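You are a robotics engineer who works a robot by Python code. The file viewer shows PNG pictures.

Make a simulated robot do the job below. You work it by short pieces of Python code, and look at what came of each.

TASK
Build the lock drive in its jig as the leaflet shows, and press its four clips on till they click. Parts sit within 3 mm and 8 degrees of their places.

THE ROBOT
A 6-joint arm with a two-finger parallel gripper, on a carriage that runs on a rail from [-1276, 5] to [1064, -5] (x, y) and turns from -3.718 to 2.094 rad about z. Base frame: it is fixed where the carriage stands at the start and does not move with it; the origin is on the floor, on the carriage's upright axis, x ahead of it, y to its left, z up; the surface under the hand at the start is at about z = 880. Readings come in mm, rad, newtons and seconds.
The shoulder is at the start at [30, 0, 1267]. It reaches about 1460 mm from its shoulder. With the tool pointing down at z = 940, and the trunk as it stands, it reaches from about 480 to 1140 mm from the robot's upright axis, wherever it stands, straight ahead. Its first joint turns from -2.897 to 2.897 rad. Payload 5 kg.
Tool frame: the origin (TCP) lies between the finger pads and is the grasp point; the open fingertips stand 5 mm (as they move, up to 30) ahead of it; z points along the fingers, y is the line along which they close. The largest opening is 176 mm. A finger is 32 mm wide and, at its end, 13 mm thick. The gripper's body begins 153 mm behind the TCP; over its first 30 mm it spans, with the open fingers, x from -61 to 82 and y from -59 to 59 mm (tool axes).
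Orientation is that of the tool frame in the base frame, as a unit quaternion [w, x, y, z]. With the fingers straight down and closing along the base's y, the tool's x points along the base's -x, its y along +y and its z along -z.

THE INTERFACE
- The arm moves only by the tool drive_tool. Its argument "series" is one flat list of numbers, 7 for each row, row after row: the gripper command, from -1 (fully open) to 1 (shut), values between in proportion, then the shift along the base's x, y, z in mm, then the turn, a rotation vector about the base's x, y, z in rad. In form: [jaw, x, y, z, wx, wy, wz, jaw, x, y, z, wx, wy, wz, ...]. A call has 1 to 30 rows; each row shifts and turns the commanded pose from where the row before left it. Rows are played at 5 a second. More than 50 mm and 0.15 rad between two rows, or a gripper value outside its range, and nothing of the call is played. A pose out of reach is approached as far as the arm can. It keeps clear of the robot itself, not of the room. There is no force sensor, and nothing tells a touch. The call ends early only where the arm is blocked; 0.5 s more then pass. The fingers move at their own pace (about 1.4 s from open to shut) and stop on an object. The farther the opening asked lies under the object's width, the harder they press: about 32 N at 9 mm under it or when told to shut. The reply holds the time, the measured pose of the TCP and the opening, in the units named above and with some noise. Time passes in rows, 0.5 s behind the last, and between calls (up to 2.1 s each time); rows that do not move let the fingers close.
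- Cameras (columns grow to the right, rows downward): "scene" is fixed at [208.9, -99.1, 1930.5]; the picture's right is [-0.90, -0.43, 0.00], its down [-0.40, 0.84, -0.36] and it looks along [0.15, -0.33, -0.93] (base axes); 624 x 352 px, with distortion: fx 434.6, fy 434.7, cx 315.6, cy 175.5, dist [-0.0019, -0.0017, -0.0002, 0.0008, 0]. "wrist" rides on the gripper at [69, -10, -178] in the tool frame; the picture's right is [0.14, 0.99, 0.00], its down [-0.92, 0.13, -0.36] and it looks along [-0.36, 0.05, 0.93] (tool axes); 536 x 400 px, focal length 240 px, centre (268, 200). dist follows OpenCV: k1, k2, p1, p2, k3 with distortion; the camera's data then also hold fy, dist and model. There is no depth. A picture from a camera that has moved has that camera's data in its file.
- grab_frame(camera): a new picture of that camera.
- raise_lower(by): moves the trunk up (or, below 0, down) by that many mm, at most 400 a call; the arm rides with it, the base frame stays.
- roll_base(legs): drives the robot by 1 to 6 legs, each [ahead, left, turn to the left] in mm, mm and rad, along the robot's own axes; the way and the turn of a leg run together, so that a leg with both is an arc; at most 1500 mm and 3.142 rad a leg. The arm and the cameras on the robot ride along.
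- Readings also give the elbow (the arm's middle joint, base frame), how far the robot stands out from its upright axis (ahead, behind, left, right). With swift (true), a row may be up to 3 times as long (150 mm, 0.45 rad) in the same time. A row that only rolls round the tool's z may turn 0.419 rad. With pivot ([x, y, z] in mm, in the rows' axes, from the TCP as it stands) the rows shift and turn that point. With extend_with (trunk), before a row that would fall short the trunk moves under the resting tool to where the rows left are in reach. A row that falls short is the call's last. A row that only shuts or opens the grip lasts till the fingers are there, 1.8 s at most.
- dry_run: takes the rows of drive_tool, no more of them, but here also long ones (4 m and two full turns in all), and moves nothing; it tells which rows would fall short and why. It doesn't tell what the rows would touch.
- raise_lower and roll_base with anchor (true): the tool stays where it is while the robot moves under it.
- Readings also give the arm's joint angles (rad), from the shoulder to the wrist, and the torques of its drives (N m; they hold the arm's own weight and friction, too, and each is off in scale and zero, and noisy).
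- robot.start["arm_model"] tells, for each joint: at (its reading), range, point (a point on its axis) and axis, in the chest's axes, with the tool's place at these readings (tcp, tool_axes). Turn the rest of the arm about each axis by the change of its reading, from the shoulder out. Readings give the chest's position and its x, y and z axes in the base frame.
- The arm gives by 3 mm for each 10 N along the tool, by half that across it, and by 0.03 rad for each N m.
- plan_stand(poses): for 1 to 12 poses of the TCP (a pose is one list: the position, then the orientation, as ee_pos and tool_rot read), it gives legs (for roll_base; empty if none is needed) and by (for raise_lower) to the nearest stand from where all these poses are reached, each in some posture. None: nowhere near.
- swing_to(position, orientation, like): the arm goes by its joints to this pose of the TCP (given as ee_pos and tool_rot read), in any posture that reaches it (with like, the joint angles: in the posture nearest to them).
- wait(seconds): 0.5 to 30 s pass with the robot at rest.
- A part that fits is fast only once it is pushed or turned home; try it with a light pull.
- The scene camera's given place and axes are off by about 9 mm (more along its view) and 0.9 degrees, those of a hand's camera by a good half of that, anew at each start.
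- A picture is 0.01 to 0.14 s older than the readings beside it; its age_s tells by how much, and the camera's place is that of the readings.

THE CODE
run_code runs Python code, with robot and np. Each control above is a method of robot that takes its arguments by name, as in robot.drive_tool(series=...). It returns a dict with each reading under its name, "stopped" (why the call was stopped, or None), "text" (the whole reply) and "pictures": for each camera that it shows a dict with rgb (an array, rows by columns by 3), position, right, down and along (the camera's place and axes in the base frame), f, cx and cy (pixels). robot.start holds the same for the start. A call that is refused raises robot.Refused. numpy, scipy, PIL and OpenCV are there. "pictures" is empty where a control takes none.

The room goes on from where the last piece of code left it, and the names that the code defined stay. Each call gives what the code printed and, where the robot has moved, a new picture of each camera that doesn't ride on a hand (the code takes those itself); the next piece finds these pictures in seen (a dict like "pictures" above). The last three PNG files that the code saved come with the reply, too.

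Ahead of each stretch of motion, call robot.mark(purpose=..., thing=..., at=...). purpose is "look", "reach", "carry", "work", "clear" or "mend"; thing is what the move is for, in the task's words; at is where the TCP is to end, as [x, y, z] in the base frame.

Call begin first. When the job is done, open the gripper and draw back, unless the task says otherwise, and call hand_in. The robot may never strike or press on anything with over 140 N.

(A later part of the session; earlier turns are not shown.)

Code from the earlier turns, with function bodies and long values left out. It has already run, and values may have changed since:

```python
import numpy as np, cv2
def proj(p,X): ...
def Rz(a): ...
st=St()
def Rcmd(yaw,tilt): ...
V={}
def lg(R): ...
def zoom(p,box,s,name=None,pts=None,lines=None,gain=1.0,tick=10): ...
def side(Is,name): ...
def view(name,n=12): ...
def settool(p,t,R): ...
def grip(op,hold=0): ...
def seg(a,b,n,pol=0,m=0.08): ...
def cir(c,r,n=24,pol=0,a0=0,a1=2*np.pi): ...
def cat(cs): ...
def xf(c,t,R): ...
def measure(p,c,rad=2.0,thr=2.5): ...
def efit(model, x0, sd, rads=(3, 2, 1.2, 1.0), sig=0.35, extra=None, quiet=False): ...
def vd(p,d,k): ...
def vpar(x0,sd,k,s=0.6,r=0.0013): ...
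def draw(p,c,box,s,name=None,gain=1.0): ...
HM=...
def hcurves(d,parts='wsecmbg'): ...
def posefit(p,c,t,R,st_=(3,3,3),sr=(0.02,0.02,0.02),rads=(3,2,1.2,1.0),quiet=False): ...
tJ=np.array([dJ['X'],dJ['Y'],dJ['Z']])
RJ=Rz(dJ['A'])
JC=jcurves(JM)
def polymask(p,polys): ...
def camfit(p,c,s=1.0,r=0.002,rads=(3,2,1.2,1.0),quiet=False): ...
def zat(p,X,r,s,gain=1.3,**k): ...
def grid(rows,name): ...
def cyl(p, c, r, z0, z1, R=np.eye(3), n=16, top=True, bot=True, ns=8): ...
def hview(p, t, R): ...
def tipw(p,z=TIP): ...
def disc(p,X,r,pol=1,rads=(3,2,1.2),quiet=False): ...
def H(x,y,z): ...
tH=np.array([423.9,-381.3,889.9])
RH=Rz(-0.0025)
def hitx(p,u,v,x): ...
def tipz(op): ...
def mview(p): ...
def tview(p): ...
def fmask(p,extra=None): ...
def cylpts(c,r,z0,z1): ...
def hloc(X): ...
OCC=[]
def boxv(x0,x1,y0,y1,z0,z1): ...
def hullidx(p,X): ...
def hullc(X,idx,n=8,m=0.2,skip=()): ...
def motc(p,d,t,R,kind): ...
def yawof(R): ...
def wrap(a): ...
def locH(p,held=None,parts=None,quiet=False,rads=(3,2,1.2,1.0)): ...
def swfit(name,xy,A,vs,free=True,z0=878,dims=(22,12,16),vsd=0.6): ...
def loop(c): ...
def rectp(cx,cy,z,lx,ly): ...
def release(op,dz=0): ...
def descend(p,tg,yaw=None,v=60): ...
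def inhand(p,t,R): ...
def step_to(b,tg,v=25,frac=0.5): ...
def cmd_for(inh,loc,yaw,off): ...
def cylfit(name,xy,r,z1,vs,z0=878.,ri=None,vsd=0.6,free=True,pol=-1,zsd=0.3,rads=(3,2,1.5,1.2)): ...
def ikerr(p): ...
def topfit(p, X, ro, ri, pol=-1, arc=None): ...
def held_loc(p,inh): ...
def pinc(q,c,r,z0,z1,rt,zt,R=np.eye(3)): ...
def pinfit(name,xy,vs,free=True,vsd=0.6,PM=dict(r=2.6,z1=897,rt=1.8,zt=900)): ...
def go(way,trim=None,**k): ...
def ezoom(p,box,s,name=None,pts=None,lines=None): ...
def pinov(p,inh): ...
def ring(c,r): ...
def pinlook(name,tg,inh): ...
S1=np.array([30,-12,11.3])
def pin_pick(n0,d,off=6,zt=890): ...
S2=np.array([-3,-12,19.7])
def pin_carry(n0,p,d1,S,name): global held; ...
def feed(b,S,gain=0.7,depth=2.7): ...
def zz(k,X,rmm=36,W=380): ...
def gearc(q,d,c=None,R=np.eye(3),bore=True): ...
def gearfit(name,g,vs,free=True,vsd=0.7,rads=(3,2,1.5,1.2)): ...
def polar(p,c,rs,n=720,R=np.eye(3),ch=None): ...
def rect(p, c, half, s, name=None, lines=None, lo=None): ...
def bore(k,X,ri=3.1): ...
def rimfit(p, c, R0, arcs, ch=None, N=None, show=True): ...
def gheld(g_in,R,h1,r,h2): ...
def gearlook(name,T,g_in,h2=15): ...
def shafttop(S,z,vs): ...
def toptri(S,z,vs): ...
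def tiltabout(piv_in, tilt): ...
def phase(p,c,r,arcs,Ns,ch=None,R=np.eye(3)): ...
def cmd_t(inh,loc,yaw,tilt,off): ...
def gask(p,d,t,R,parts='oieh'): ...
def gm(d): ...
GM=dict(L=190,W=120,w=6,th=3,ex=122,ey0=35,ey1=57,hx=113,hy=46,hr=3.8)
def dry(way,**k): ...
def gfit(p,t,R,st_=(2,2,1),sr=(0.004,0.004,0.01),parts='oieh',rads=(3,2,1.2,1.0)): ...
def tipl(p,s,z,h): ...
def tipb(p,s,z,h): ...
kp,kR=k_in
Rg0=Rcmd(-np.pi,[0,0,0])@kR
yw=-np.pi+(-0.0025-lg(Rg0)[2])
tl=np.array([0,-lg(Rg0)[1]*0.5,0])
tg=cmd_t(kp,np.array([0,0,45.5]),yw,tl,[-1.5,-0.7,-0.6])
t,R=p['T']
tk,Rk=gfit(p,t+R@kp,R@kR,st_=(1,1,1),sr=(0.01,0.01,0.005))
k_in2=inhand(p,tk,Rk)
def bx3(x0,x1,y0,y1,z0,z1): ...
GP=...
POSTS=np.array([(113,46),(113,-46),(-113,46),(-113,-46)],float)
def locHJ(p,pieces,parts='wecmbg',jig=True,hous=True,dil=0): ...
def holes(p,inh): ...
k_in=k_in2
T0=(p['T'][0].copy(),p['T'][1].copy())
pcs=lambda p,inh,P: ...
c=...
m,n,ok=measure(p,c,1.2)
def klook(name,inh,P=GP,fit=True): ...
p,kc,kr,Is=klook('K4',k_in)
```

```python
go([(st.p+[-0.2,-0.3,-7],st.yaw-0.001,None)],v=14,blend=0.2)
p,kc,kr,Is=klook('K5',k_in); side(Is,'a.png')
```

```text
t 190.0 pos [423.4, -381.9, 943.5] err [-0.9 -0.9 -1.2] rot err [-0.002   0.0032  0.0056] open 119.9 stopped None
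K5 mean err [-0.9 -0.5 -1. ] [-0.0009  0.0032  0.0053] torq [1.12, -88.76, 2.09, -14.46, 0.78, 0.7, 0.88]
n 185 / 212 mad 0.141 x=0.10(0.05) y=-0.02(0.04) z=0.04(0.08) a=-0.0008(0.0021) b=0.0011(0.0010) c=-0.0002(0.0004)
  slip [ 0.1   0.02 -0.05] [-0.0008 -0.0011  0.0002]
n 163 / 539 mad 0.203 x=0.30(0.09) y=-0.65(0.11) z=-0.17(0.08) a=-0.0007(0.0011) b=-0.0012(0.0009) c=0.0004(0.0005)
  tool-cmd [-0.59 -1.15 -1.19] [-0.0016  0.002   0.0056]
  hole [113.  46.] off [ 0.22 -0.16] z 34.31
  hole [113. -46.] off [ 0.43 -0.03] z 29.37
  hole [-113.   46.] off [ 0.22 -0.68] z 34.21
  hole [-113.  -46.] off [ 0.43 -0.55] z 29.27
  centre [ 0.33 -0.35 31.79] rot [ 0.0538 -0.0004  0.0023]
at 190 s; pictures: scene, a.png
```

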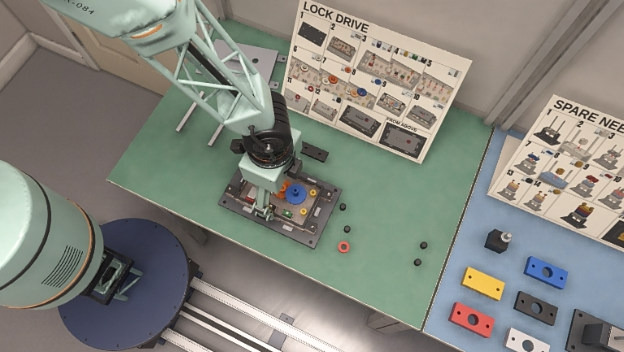

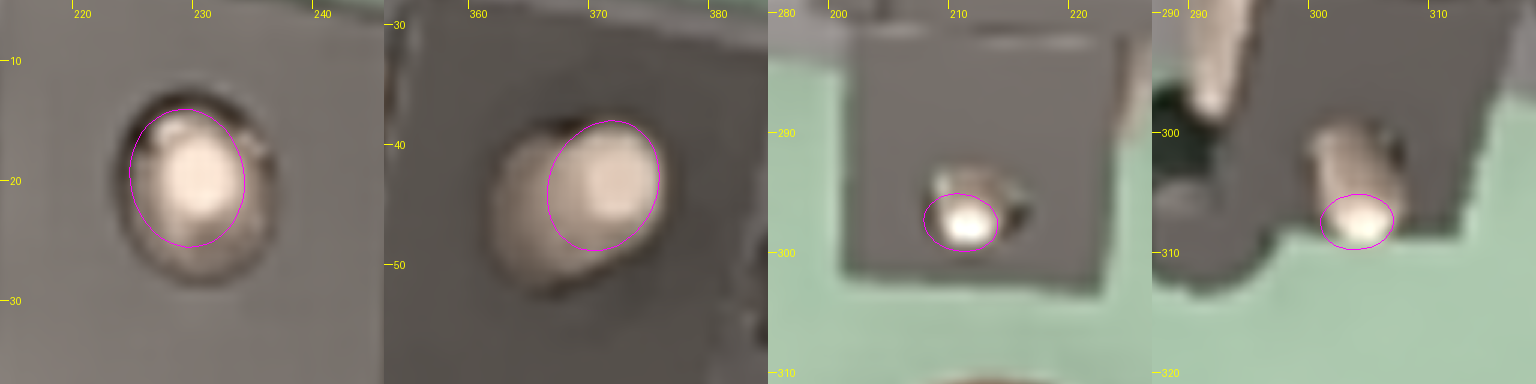

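```python
go([(st.p+[-0.1,0.2,-9.6],None,None)],v=18,blend=0.25)
robot.mark(purpose='clear',thing='gasket',at=[float(x) for x in st.p])
release(132,0)
p=view('K6',24); fmask(p)
c=locHJ(p,[X@RH.T+H(0,0,19) for X in GP])
tk,Rk=gfit(p,H(0,0,19),RH,st_=(1,1,2),sr=(0.03,0.01,0.005),parts='ieh'); print(hloc(tk),lg(RH.T@Rk))
draw(p,gask(p,GM,tk,Rk),(130,0,430,320),4,'a.png',gain=1.3)
```

```text
t 191.0 pos [422.0, -380.8, 936.3] err [-2.2  0.   1.2] rot err [-0.004   0.0032  0.0057] open 119.9 stopped None
t 191.7 pos [422.1, -382.1, 934.8] err [-2.1 -1.3 -0.3] rot err [-0.002   0.0012 -0.0024] open 131.6 stopped None
K6 mean err [-1.5 -1.  -0.8] [-0.0018  0.0018 -0.0044] torq [0.49, -89.07, 1.05, -13.44, 0.68, 0.61, 0.86]
n 153 / 542 mad 0.18 x=0.21(0.08) y=-0.73(0.09) z=-0.35(0.08) a=-0.0001(0.0010) b=-0.0005(0.0008) c=0.0010(0.0004)
  tool-cmd [-1.31 -1.69 -1.19] [-0.0019  0.0013 -0.0034]
numpy/_core/fromnumeric.py:3860: RuntimeWarning: Mean of empty slice.
  return _methods._mean(a, axis=axis, dtype=dtype,
numpy/_core/_methods.py:144: RuntimeWarning: invalid value encountered in scalar divide
  ret = ret.dtype.type(ret / rcount)
n 0 / 212 mad nan x=0.00(1.00) y=0.00(1.00) z=0.00(2.00) a=0.0000(0.0300) b=0.0000(0.0100) c=0.0000(0.0050)
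[ 0.  0. 19.] [0. 0. 0.]
at 192 s; pictures: scene, a.png
```

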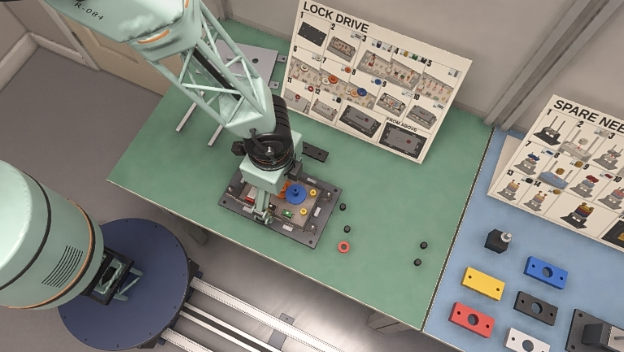

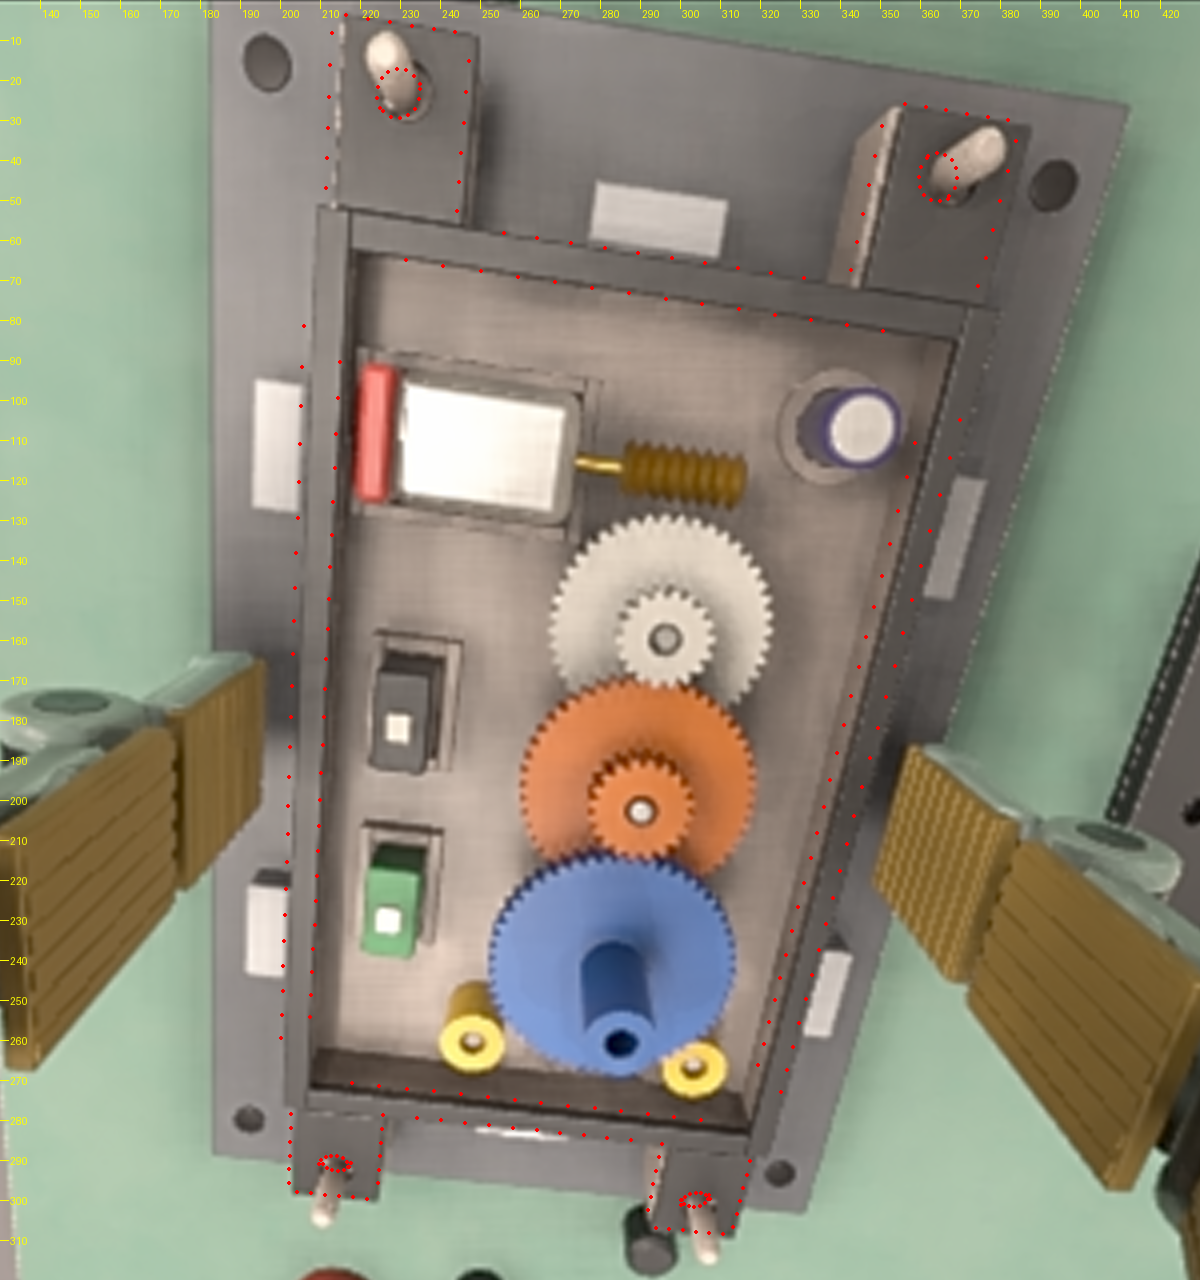

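```python
p=V['K6']; fmask(p)
tk,Rk=posefit(p,(lambda c:(c[0],c[1],c[2]*0))(xf(gask(p,GM,H(0,-1,19),RH,'oie'),-RH.T@H(0,-1,19),RH.T)),H(0,-1,19),RH,(1,1,2),(0.03,0.01,0.005),rads=(2,1.5,1.2,1.0)); print(hloc(tk),lg(RH.T@Rk))
for q in POSTS:
    X=H(*q,39); 
    for it in range(2): X=disc(p,X,2.0,1,rads=(2,1.5,1.2),quiet=True)
    print(q,hloc(X).round(2))
for S,z in((S1,26.75),(S2,35.3)):
    X=H(S[0],S[1],z)
    for it in range(2): X=disc(p,X,3.3,-1,rads=(2,1.5,1.2),quiet=True)
    print(hloc(X).round(2))
print(hloc(bore('K6',H(-39,-12,61),3.4)))
c=xf(JC,tJ,RJ)
Is=[zat(p,H(*q,30),20,10,lines=[ring(H(*q,39),2),ring(H(*q,22),3)]) for q in POSTS]
grid([Is,[zoom(p,(170,0,420,310),4,pts=proj(p,cat([c,xf(hcurves(HM,'cmbg'),tH,RH)])[0]),gain=1.3)]],'a.png')
```

```text
n 206 / 216 mad 0.146 x=-0.24(0.06) y=-0.39(0.05) z=1.11(0.09) a=0.0015(0.0023) b=-0.0013(0.0012) c=-0.0041(0.0004)
[-0.24084156 -1.38570844 20.11096842] [ 0.00146852 -0.00128626 -0.00408052]
[113.  46.] [113.38  45.62  39.  ]
[113. -46.] [113.52 -46.79  39.  ]
[-113.   46.] [-112.86   45.37   39.  ]
[-113.  -46.] [-112.8   -46.63   39.  ]
[ 29.85 -12.72  26.75]
[ -2.97 -12.64  35.3 ]
[-39.78704072 -12.60330694  61.        ]
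at 192 s; pictures: a.png
```

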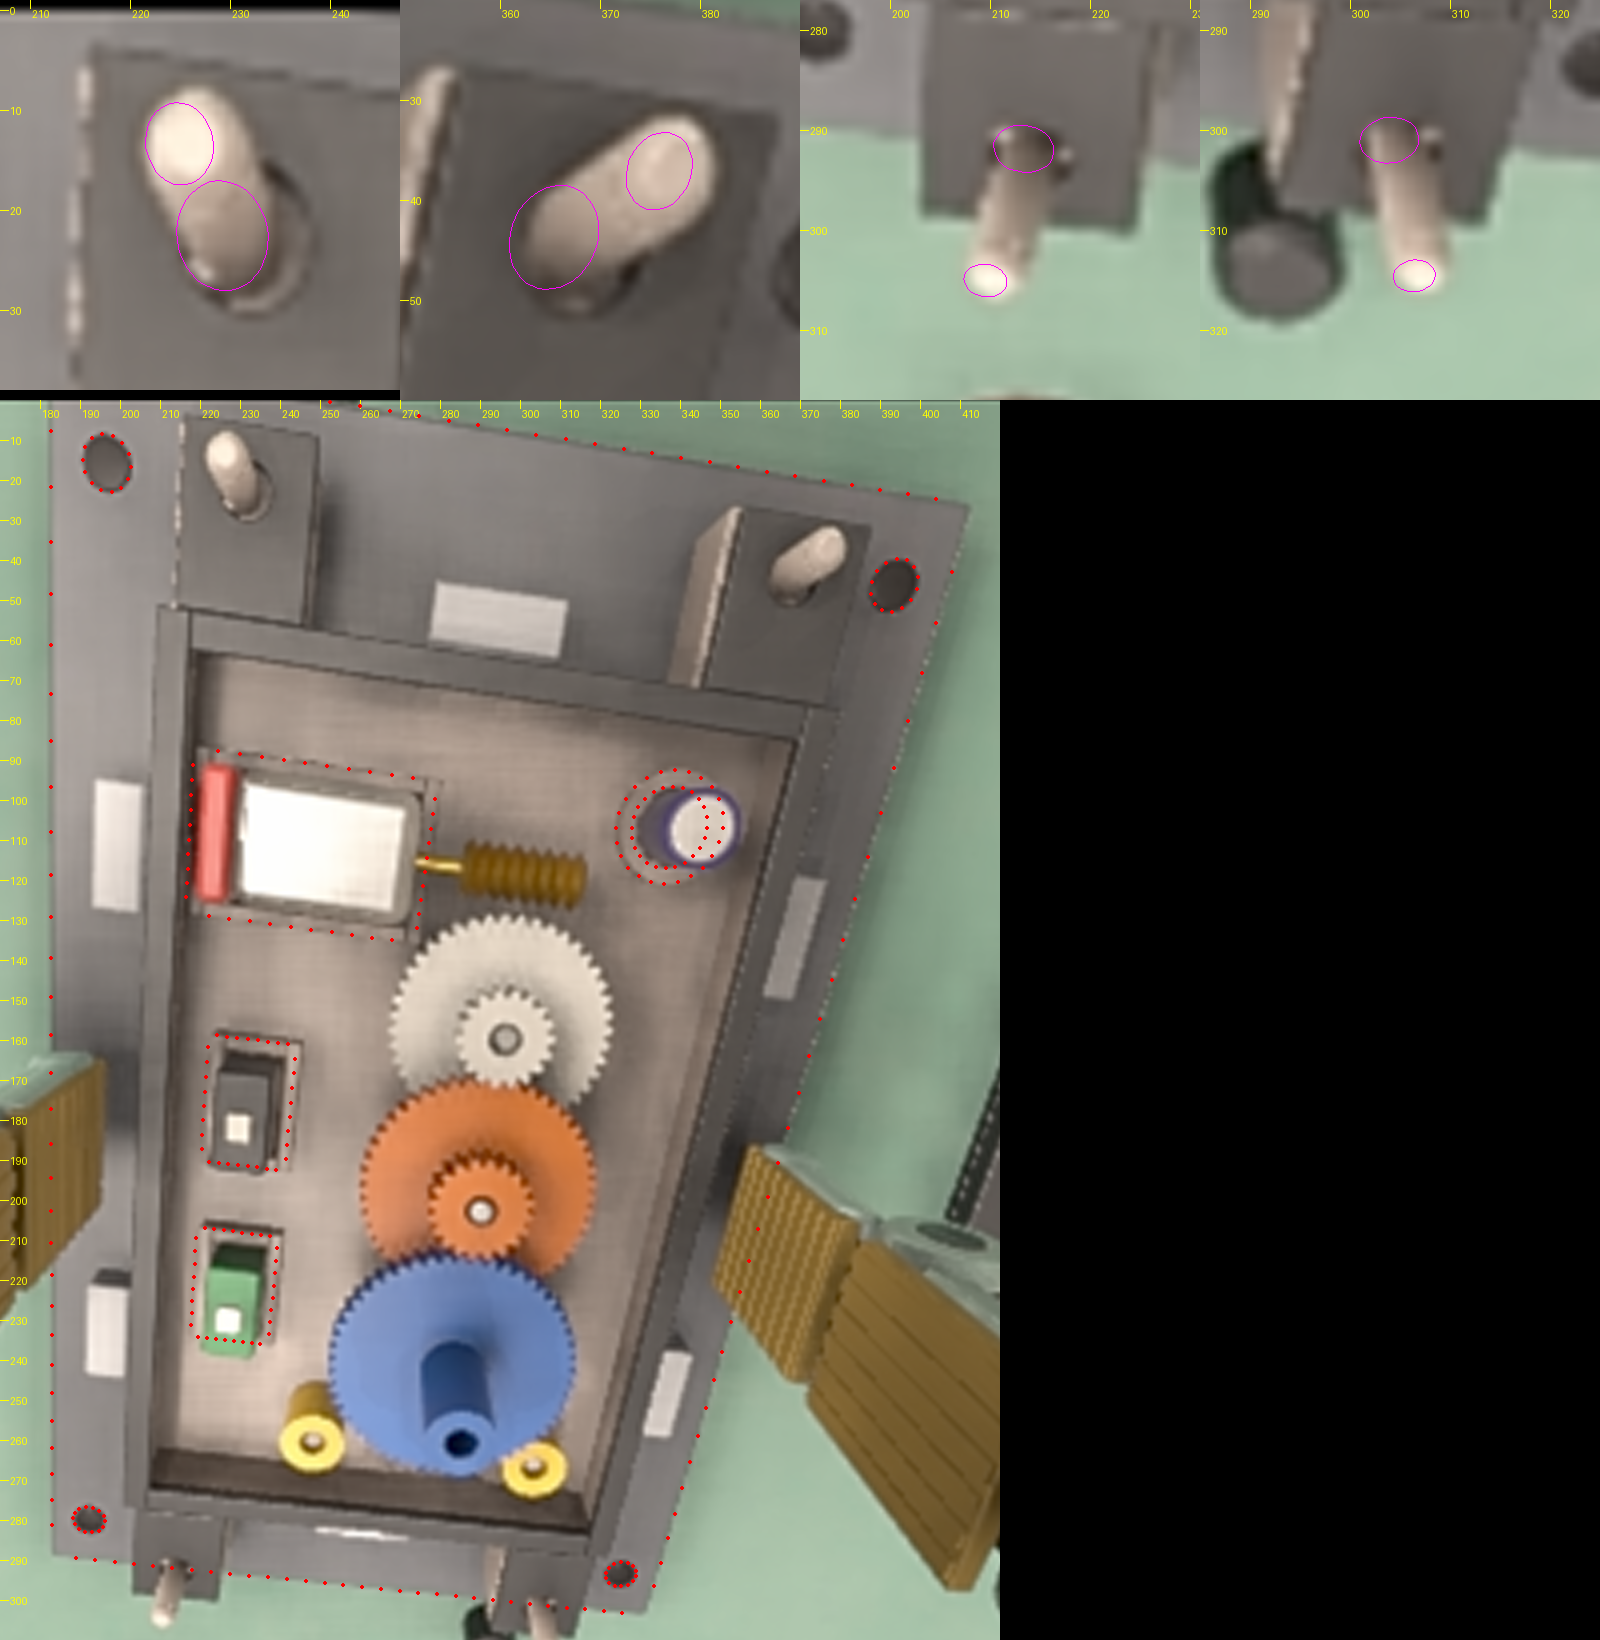

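```python
def boxsil(p,t,R,lo,hi,n=8,pol=0,top=True):
    # visible outline edges of a box (top face, visible bottom edges, silhouette verticals)
    e=R.T@(np.array(p['position'])-t); x0,y0,z0=lo; x1,y1,z1=hi; C=[(x1,y0),(x1,y1),(x0,y1),(x0,y0)]; vis=[e[0]>x1,e[1]>y1,e[0]<x0,e[1]<y0]; cs=[]
    for i in range(4):
        a,b=C[i],C[(i+1)%4]; m=max(3,int(np.hypot(a[0]-b[0],a[1]-b[1])/n))
        if top or not vis[i]: cs.append(seg([*a,z1],[*b,z1],m,pol))
        if vis[i]: cs.append(seg([*a,z0],[*b,z0],m,pol))
    return cs
def cover(p,d,t,R,parts='seHro'):
    e=R.T@(np.array(p['position'])-t); cs=[]
    if 's' in parts:
        ss=boxsil(p,t,R,(-d['L']/2,-d['W']/2,0),(d['L']/2,d['W']/2,d['h']),8)
        cs+=ss
    for sx in(1,-1):
        for sy in(1,-1):
            x0,x1=sorted((sx*(95 if e[0]*sx>95 else 108),sx*d['ex'])); y0,y1=sorted((sy*d['ey0'],sy*d['ey1'])); th=d['th']
            if 'e' in parts:
                cs.append(seg([x0,y0,0 if e[1]<y0 else th],[x1,y0,0 if e[1]<y0 else th],5)); cs.append(seg([x1,y1,0 if e[1]>y1 else th],[x0,y1,0 if e[1]>y1 else th],5))
                z=0 if e[0]*sx>d['ex'] else th; cs.append(seg([sx*d['ex'],y0,z],[sx*d['ex'],y1,z],6))
            if 'o' in parts: cs.append(cir([sx*113,sy*46,th],d['hr'],16,-1))
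    if 'H' in parts: cs+=boxsil(p,t,R,(d['hx']-d['hl']/2,d['hy']-d['hw']/2,d['h']),(d['hx']+d['hl']/2,d['hy']+d['hw']/2,d['h']+d['hh']),4)
    if 'r' in parts: cs.append(cir([d['rx'],d['ry'],d['h']],d['rr'],24,-1))
    return xf(cat(cs),t,R)
CM=dict(L=190,W=120,h=19,th=3,ex=122,ey0=35,ey1=57,hr=3.9,hx=0,hy=0,hl=46,hw=14,hh=14,rx=-39,ry=-12,rr=8)
tC=np.array([707,-696,878.]); RC=Rz(0.215)
for k in ['K0','K1','H0','L2','B1']: fmask(V[k])
rows=[[draw(V['K0'],cover(V['K0'],CM,tC,RC),(370,50,536,330),3,gain=1.2),draw(V['H0'],cover(V['H0'],CM,tC,RC),(365,55,500,245),5,gain=1.2),draw(V['B1'],cover(V['B1'],CM,tC,RC),(390,200,536,380),4,gain=1.2)],[draw(V['L2'],cover(V['L2'],CM,tC,RC),(330,210,536,330),6,gain=1.2)]]
grid(rows,'a.png')
```

```text
at 192 s; pictures: a.png
```

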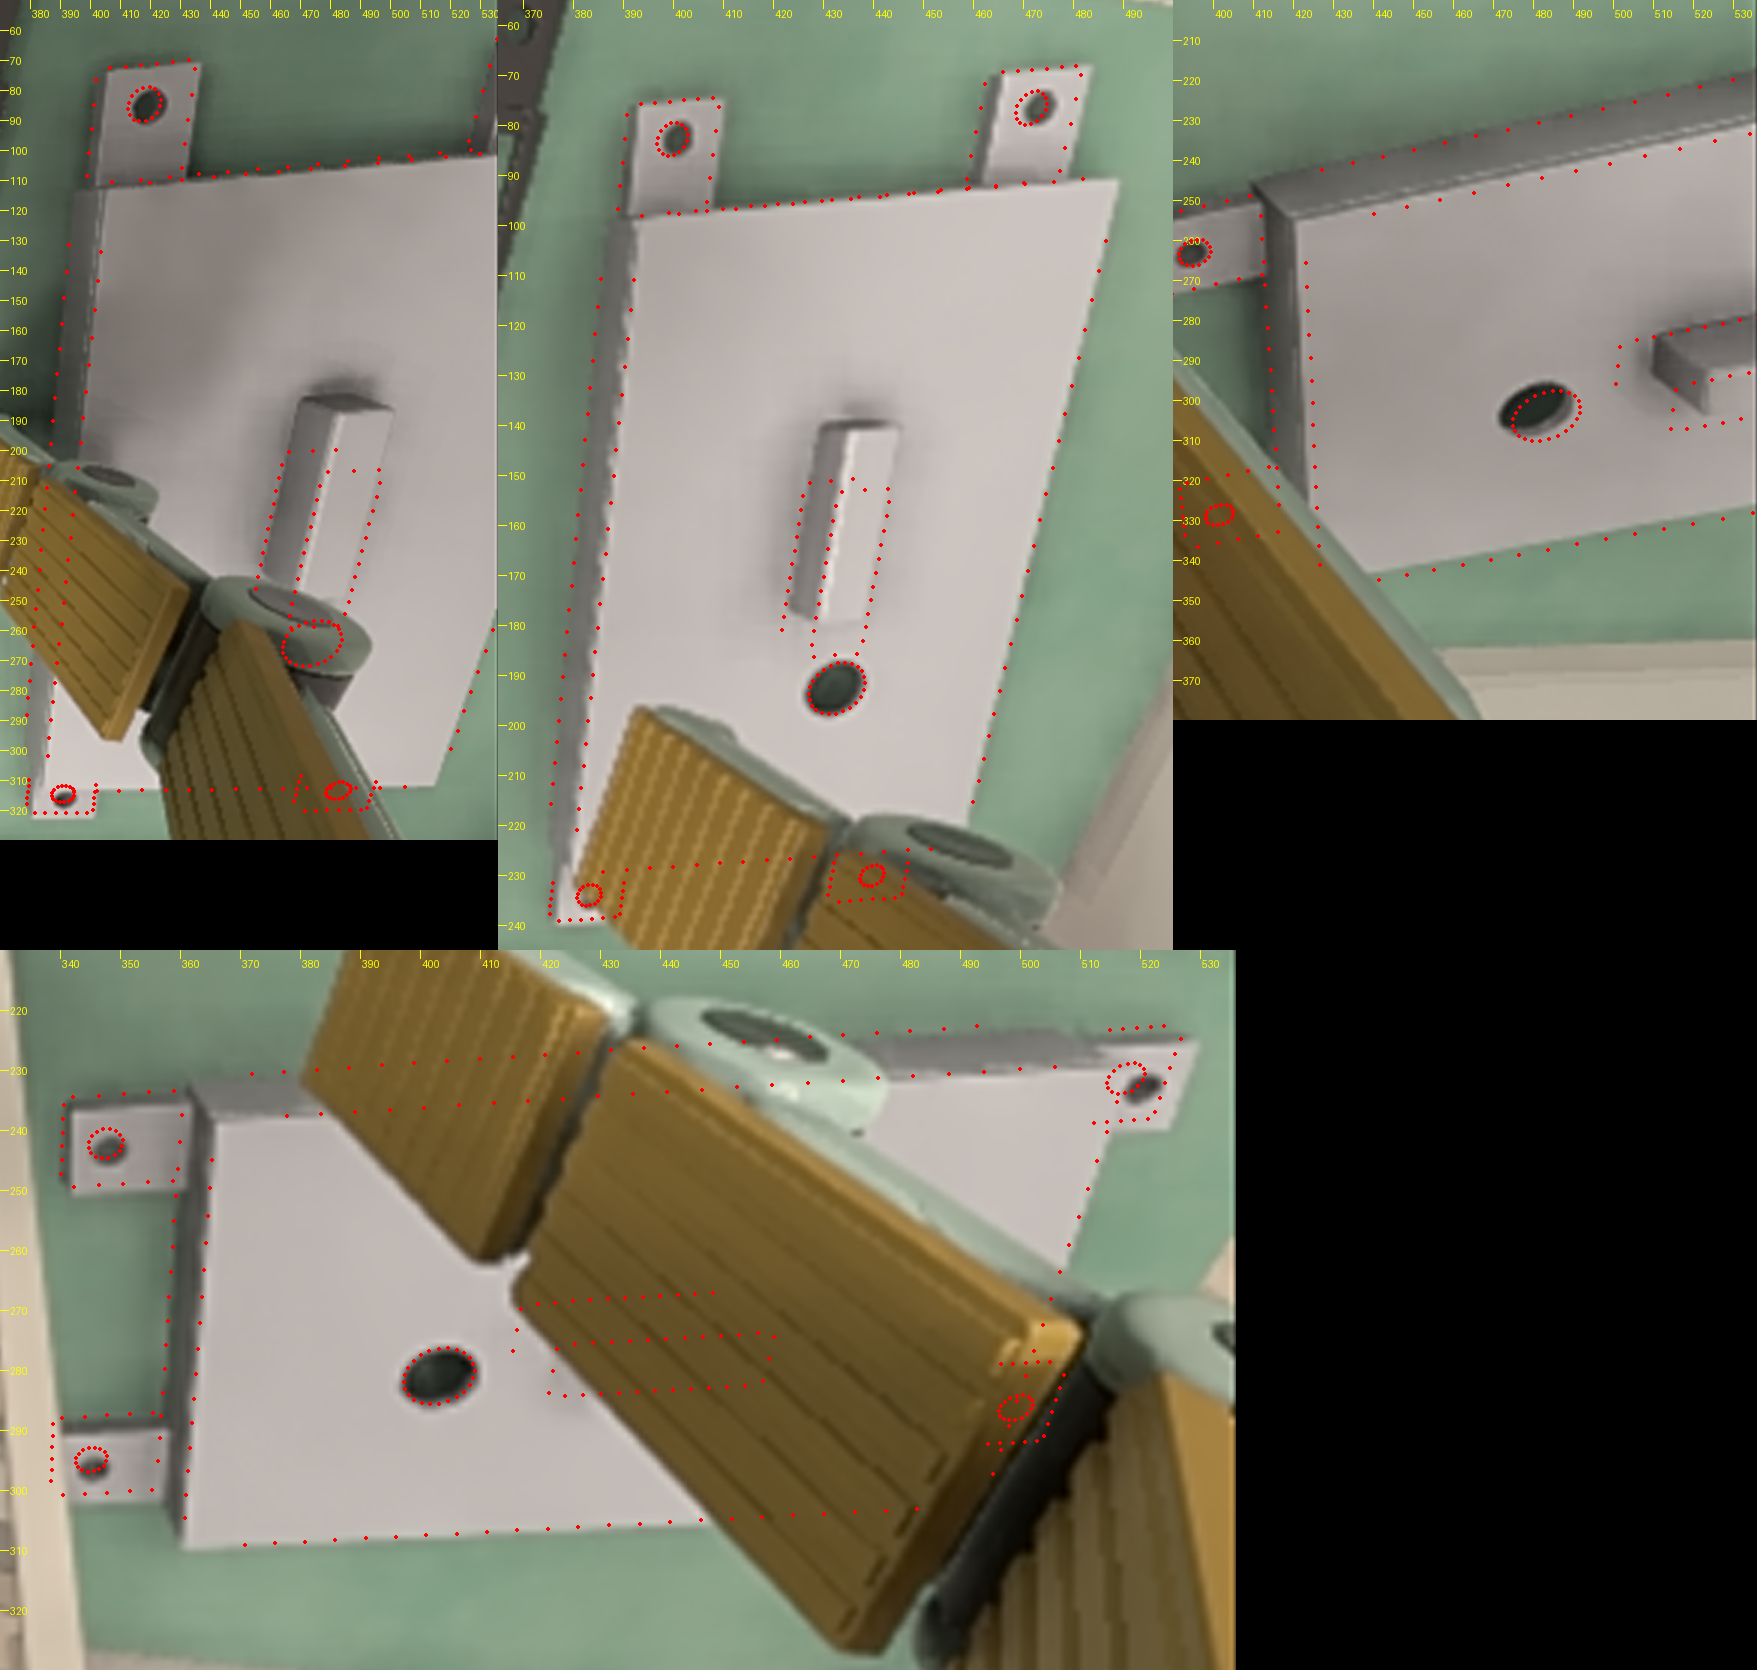

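```python
vs=['K0','K1','H0','L2','B1','B0']
for k in vs: fmask(V[k])
x0=dict(CM,x=707.3,y=-696.5,z=878,c=0.213); x0.update(h=17,th=4.5,hx=13,hl=50,hh=15,rr=8.5)
sd=dict(L=0.3,W=0.3,h=2,th=1.5,ex=.3,ey0=.3,ey1=.3,hr=.4,hx=3,hy=2,hl=3,hw=2,hh=3,rx=1,ry=1,rr=1,x=2,y=2,z=0.2,c=.01)
for k in vs: vpar(x0,sd,k+'_',0.8,0.0013)
cnt={}
def cm(d):
    o=[]
    for k in vs:
        q=vd(V[k],d,k+'_'); qq=dict(q); qq['position']=V[k]['position']
        # freeze visibility on the prior pose
        c=cover({'position':np.array([d['x'],d['y'],d['z']])+Rz(d['c'])@(Rz(-0.213)@(np.array(V[k]['position'])-[707.3,-696.5,878]))},dict(d),np.array([d['x'],d['y'],d['z']]),Rz(d['c']))
        o.append((q,c))
    return o
_bs=boxsil
def boxsil(p,t,R,lo,hi,n=8,pol=0,top=True):
    e=R.T@(np.array(p['position'])-t); x0,y0,z0=lo; x1,y1,z1=hi; C=[(x1,y0),(x1,y1),(x0,y1),(x0,y0)]; vis=[e[0]>x1,e[1]>y1,e[0]<x0,e[1]<y0]; cs=[]
    big=(x1-x0)>100
    for i in range(4):
        a,b=C[i],C[(i+1)%4]; m=([14,22] if big else [4,10])[i%2]
        cs.append(seg([*a,z1],[*b,z1],m,pol))
        if vis[i]: cs.append(seg([*a,z0],[*b,z0],m,pol,0.25 if (big and i%2==0) else 0.08))
    return cs
dC=efit(cm,x0,sd,rads=(3,2,1.5,1.2),quiet=True); print({k:round(float(v),3) for k,v in dC.items() if '_' not in k})
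M=cm(dC)
grid([[draw(*M[0],(370,50,536,330),3,gain=1.2),draw(*M[2],(365,55,500,245),5,gain=1.2),draw(*M[4],(390,200,536,380),4,gain=1.2)],[draw(*M[3],(330,210,536,330),6,gain=1.2)]],'a.png')
```

```text
{'L': 189.951, 'W': 120.044, 'h': 18.463, 'th': 5.462, 'ex': 121.962, 'ey0': 35.147, 'ey1': 54.776, 'hr': 3.849, 'hx': 13.224, 'hy': -0.283, 'hl': 51.762, 'hw': 12.333, 'hh': 13.798, 'rx': -38.884, 'ry': -11.949, 'rr': 8.59, 'x': 706.275, 'y': -695.829, 'z': 878.03, 'c': 0.214}
at 192 s; pictures: a.png
```

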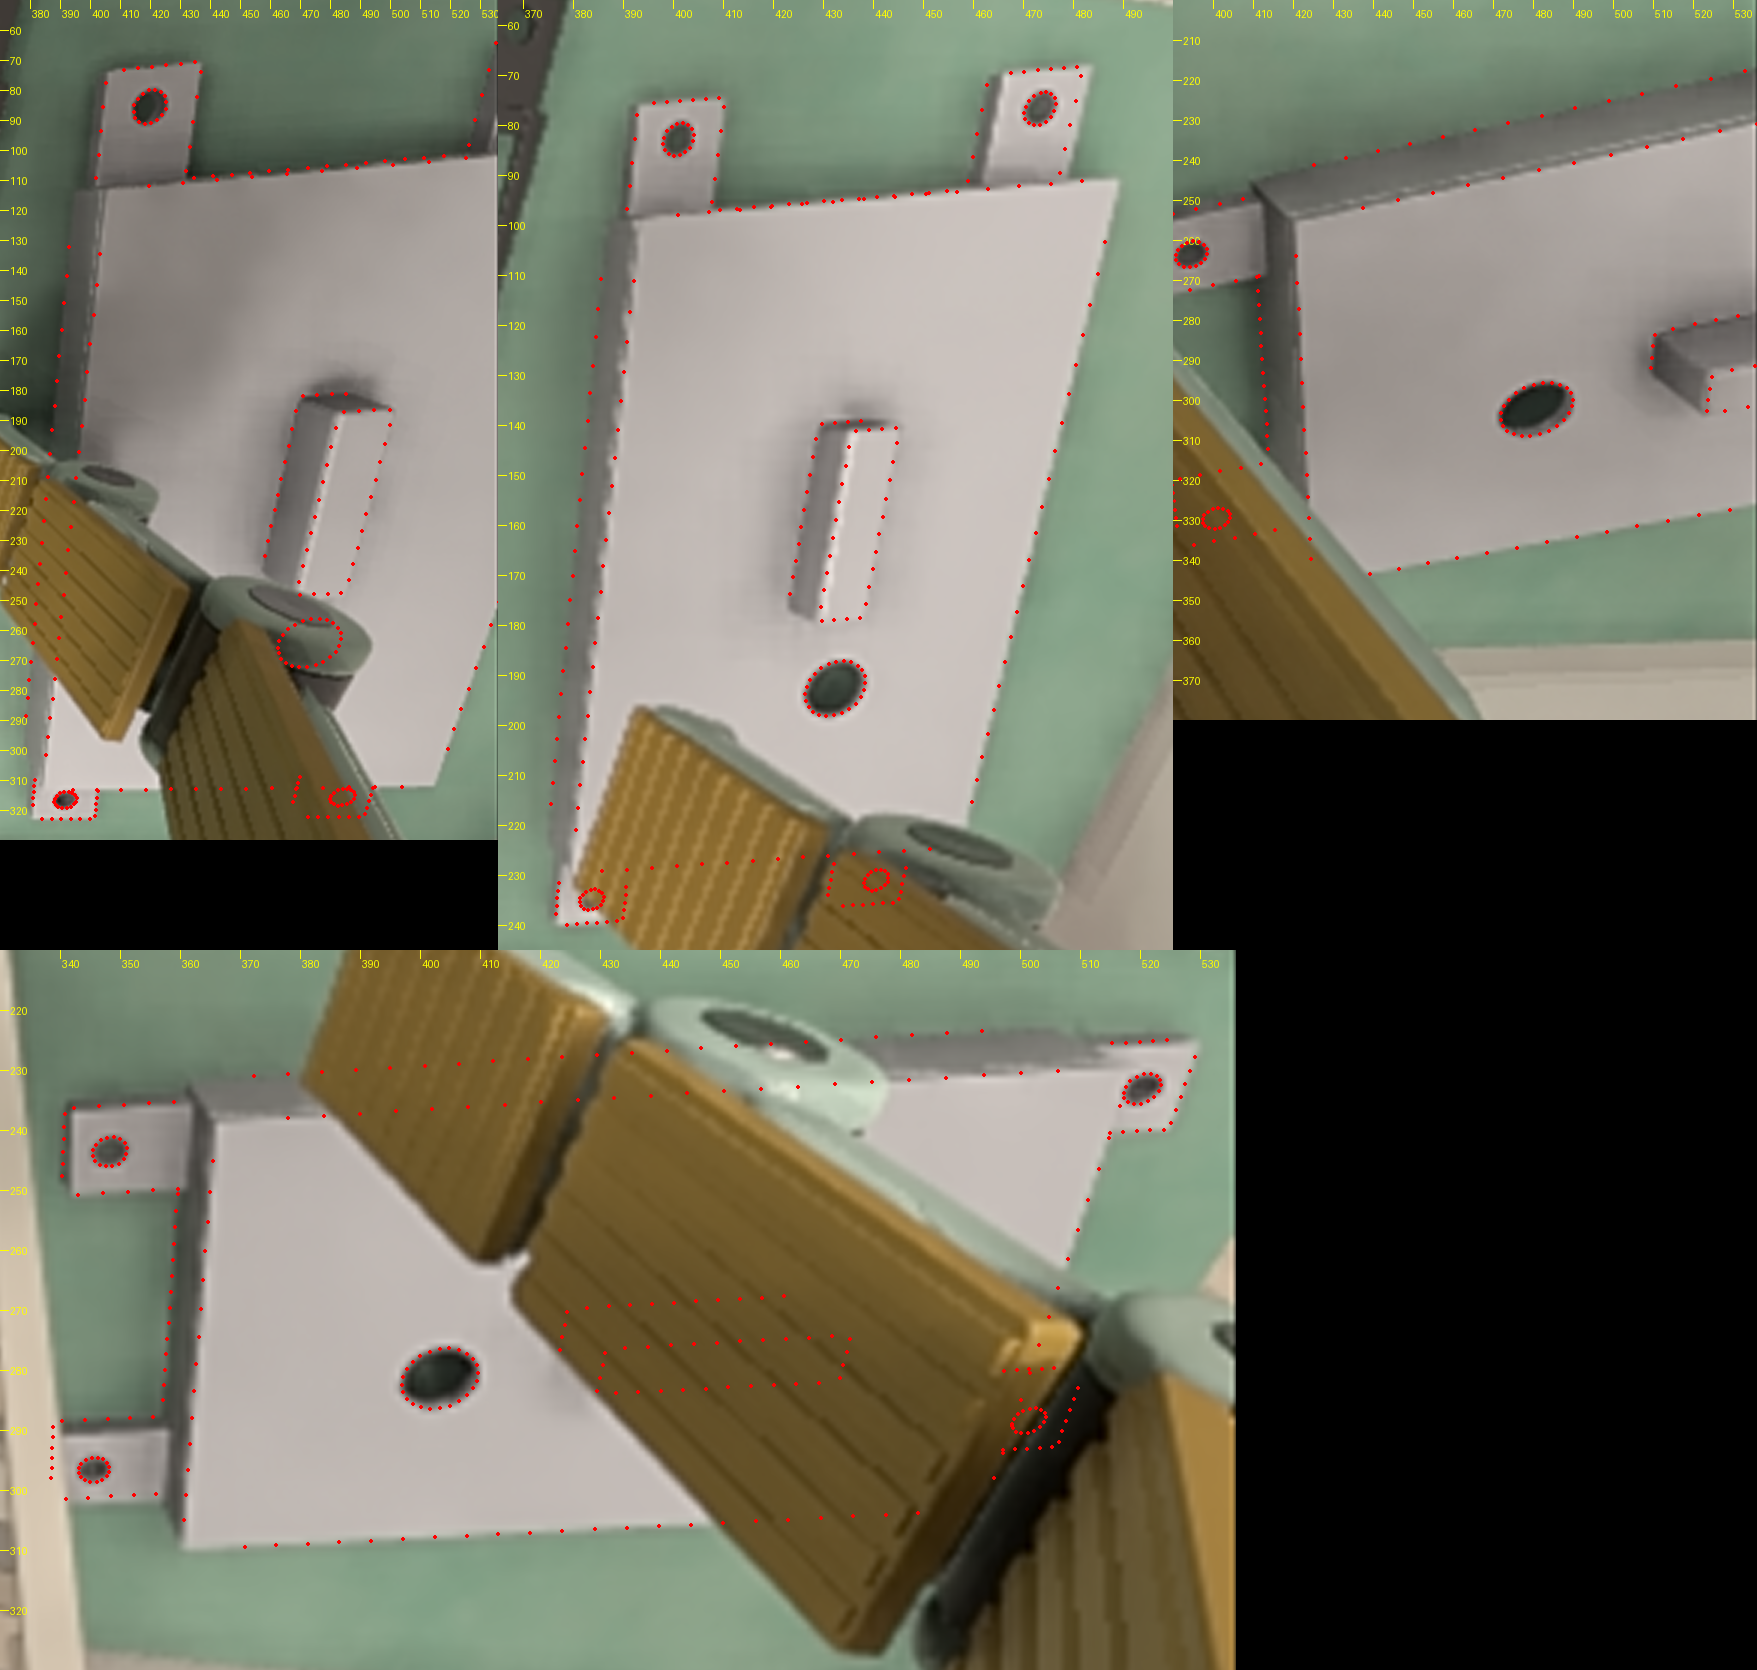

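```python
CM=dict(L=190,W=120,h=18.3,th=5.2,ex=122,ey0=35,ey1=57,hr=3.85,hx=13.1,hy=-0.1,hl=52,hw=12.2,hh=14,rx=-39,ry=-12,rr=8.55)
tC=np.array([706.3,-695.8,878.]); RC=Rz(0.214)
OCC+= [X@RH.T+H(0,-0.5,19) for X in GP]
g=tC+RC@np.array([4,0,0.]); yw=-np.pi+0.214
robot.mark(purpose='reach',thing='cover',at=[float(g[0]),float(g[1]),928])
hv=np.array([g[0]+1,g[1]+0.3,948])
go([([st.p[0],st.p[1],992],None,132,dict(v=140)),([520,-480,995],None,26,dict(v=250)),(hv+[-14,16,32],yw,26,dict(v=250,tilt=np.zeros(3))),(hv+[0,0,14],None,26),(hv,None,26,dict(v=90))])
p=view('D0',24); fmask(p)
def cfit(p,t,R,st_=(2,2,1),sr=(0.002,0.002,0.01),parts='seHro',rads=(3,2,1.2,1.0)):
    return posefit(p,xf(cover(p,CM,t,R,parts),-R.T@t,R.T),t,R,st_,sr,rads)
t1,R1=cfit(p,tC,RC); print(t1.round(2),lg(R1).round(4))
draw(p,cover(p,CM,t1,R1),(100,0,460,340),4,'a.png',gain=1.2)
```

```text
t 194.9 pos [709.9, -695.8, 946.4] err [-1.3 -1.1 -1.6] rot err [-0.002  -0.0002  0.0025] open 26.5 stopped None
D0 mean err [-0.9 -0.6 -1.4] [-0.001   0.0004  0.0019] torq [2.27, -95.6, -0.03, -18.89, 0.89, 0.62, 0.88]
n 201 / 266 mad 0.162 x=-0.79(0.04) y=1.30(0.05) z=-0.85(0.11) a=-0.0014(0.0016) b=0.0003(0.0011) c=0.0011(0.0005)
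[ 705.51 -694.5   877.15] [-0.0014  0.0004  0.2151]
at 195 s; pictures: scene, a.png
```

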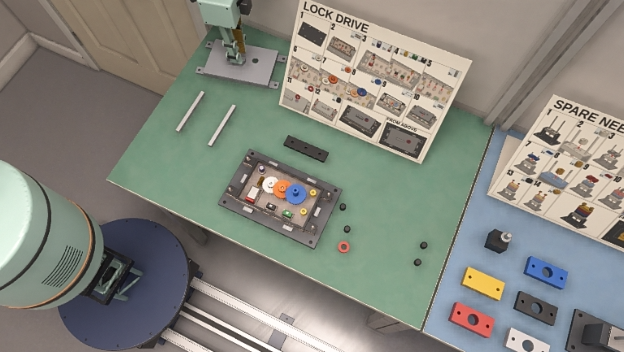

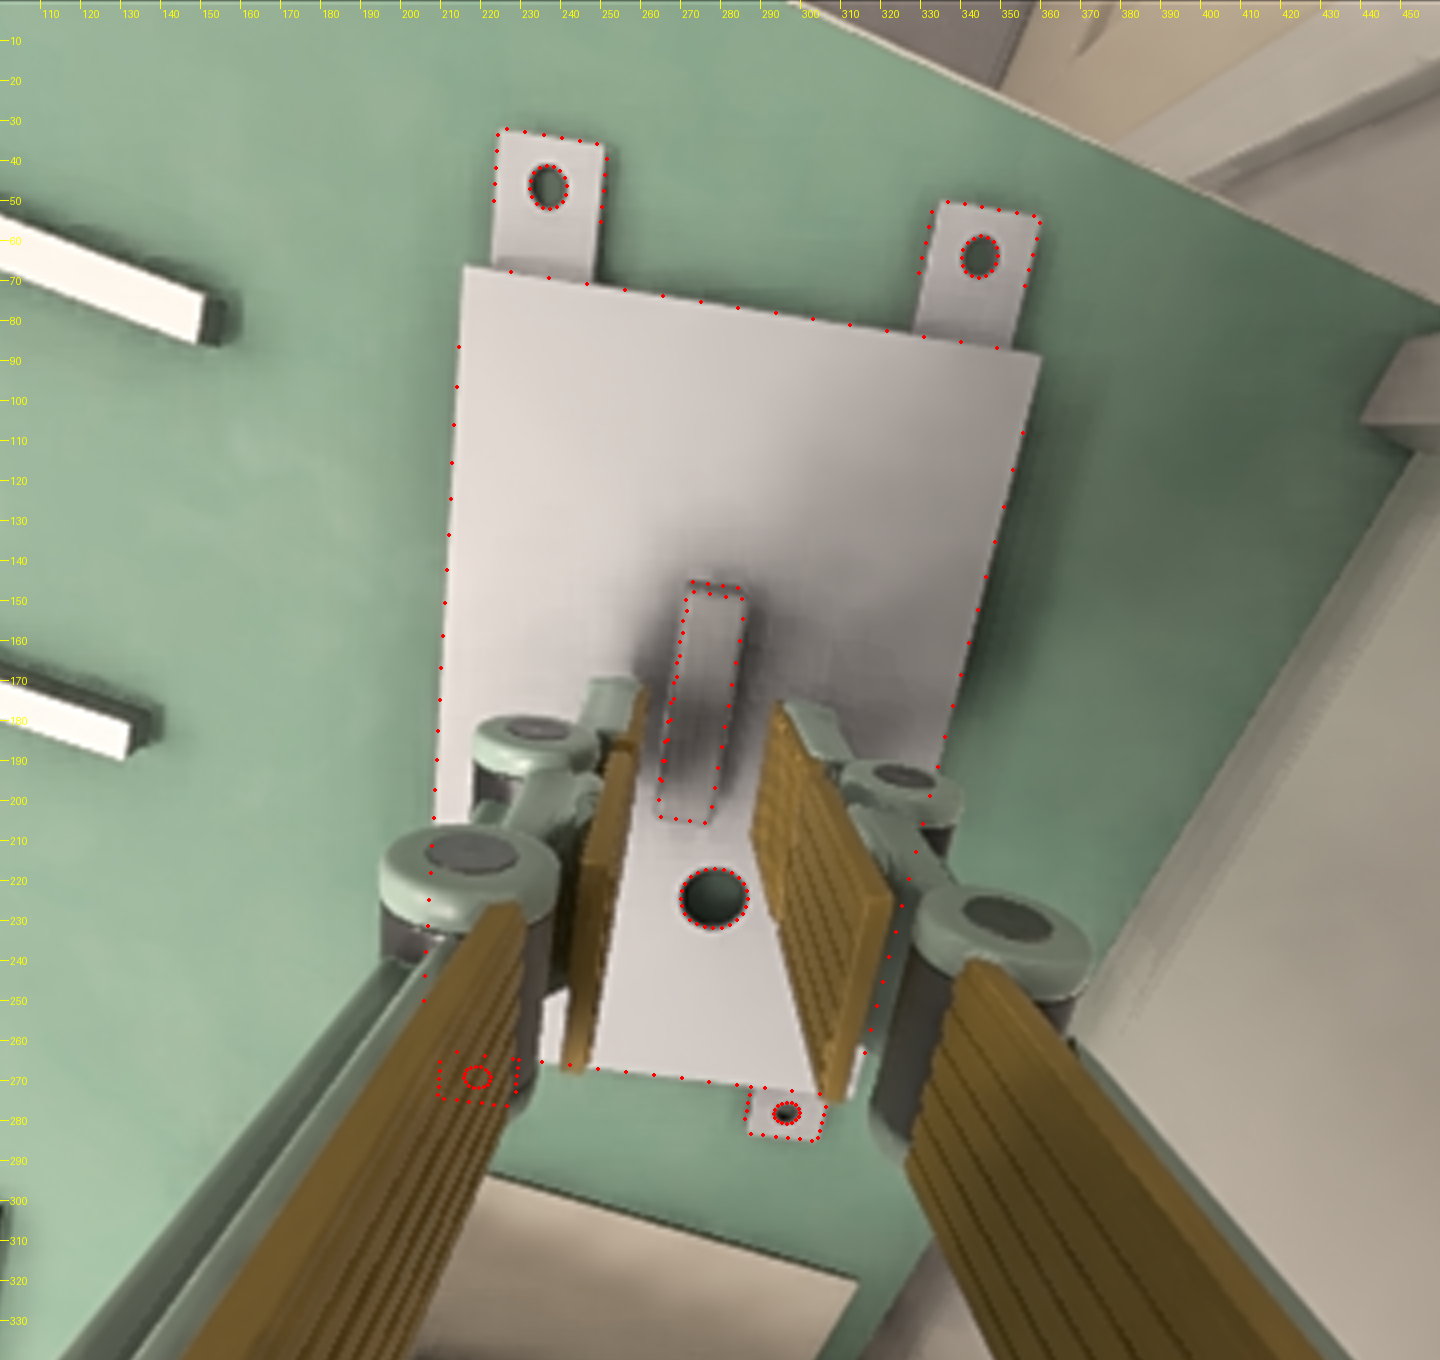

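```python
g=t1+R1@np.array([4,-0.1,0.]); 
descend(p,[g[0],g[1],898.0],yaw=-np.pi+0.2151,v=60)
grip(2)
p=view('D1',24); fmask(p)
t1,R1=cfit(p,tC,RC); print(t1.round(2),lg(R1).round(4)); c_in=inhand(p,t1,R1); print(c_in[0],lg(Rcmd(-np.pi,[0,0,0])@c_in[1]))
draw(p,cover(p,CM,t1,R1),(150,0,420,320),4,'a.png',gain=1.2)
```

```text
descend [ -1.38   0.97 -18.93] -0.0008
t 196.0 pos [708.7, -695.6, 928.7] err [-1.1 -1.9 -0.4] rot err [-0.0018 -0.0022 -0.0008] open 26.5 stopped None
t 196.8 pos [708.8, -695.5, 928.7] err [-1.  -1.8 -0.4] rot err [ 0.0002 -0.002  -0.0008] open 14.0 stopped None
D1 mean err [-1.3 -0.7 -0.6] [-0.0004 -0.0015 -0.0001] torq [1.26, -94.68, 0.98, -18.23, 1.07, 0.49, 0.44]
n 156 / 266 mad 0.146 x=-1.25(0.05) y=1.07(0.05) z=0.11(0.11) a=0.0003(0.0017) b=0.0004(0.0012) c=0.0004(0.0005)
[ 705.05 -694.73  878.11] [0.0004 0.0003 0.2144]
[-3.58016189 -0.4320455  50.4002401 ] [0.00109024 0.00169305 0.0012695 ]
at 197 s; pictures: scene, a.png
```

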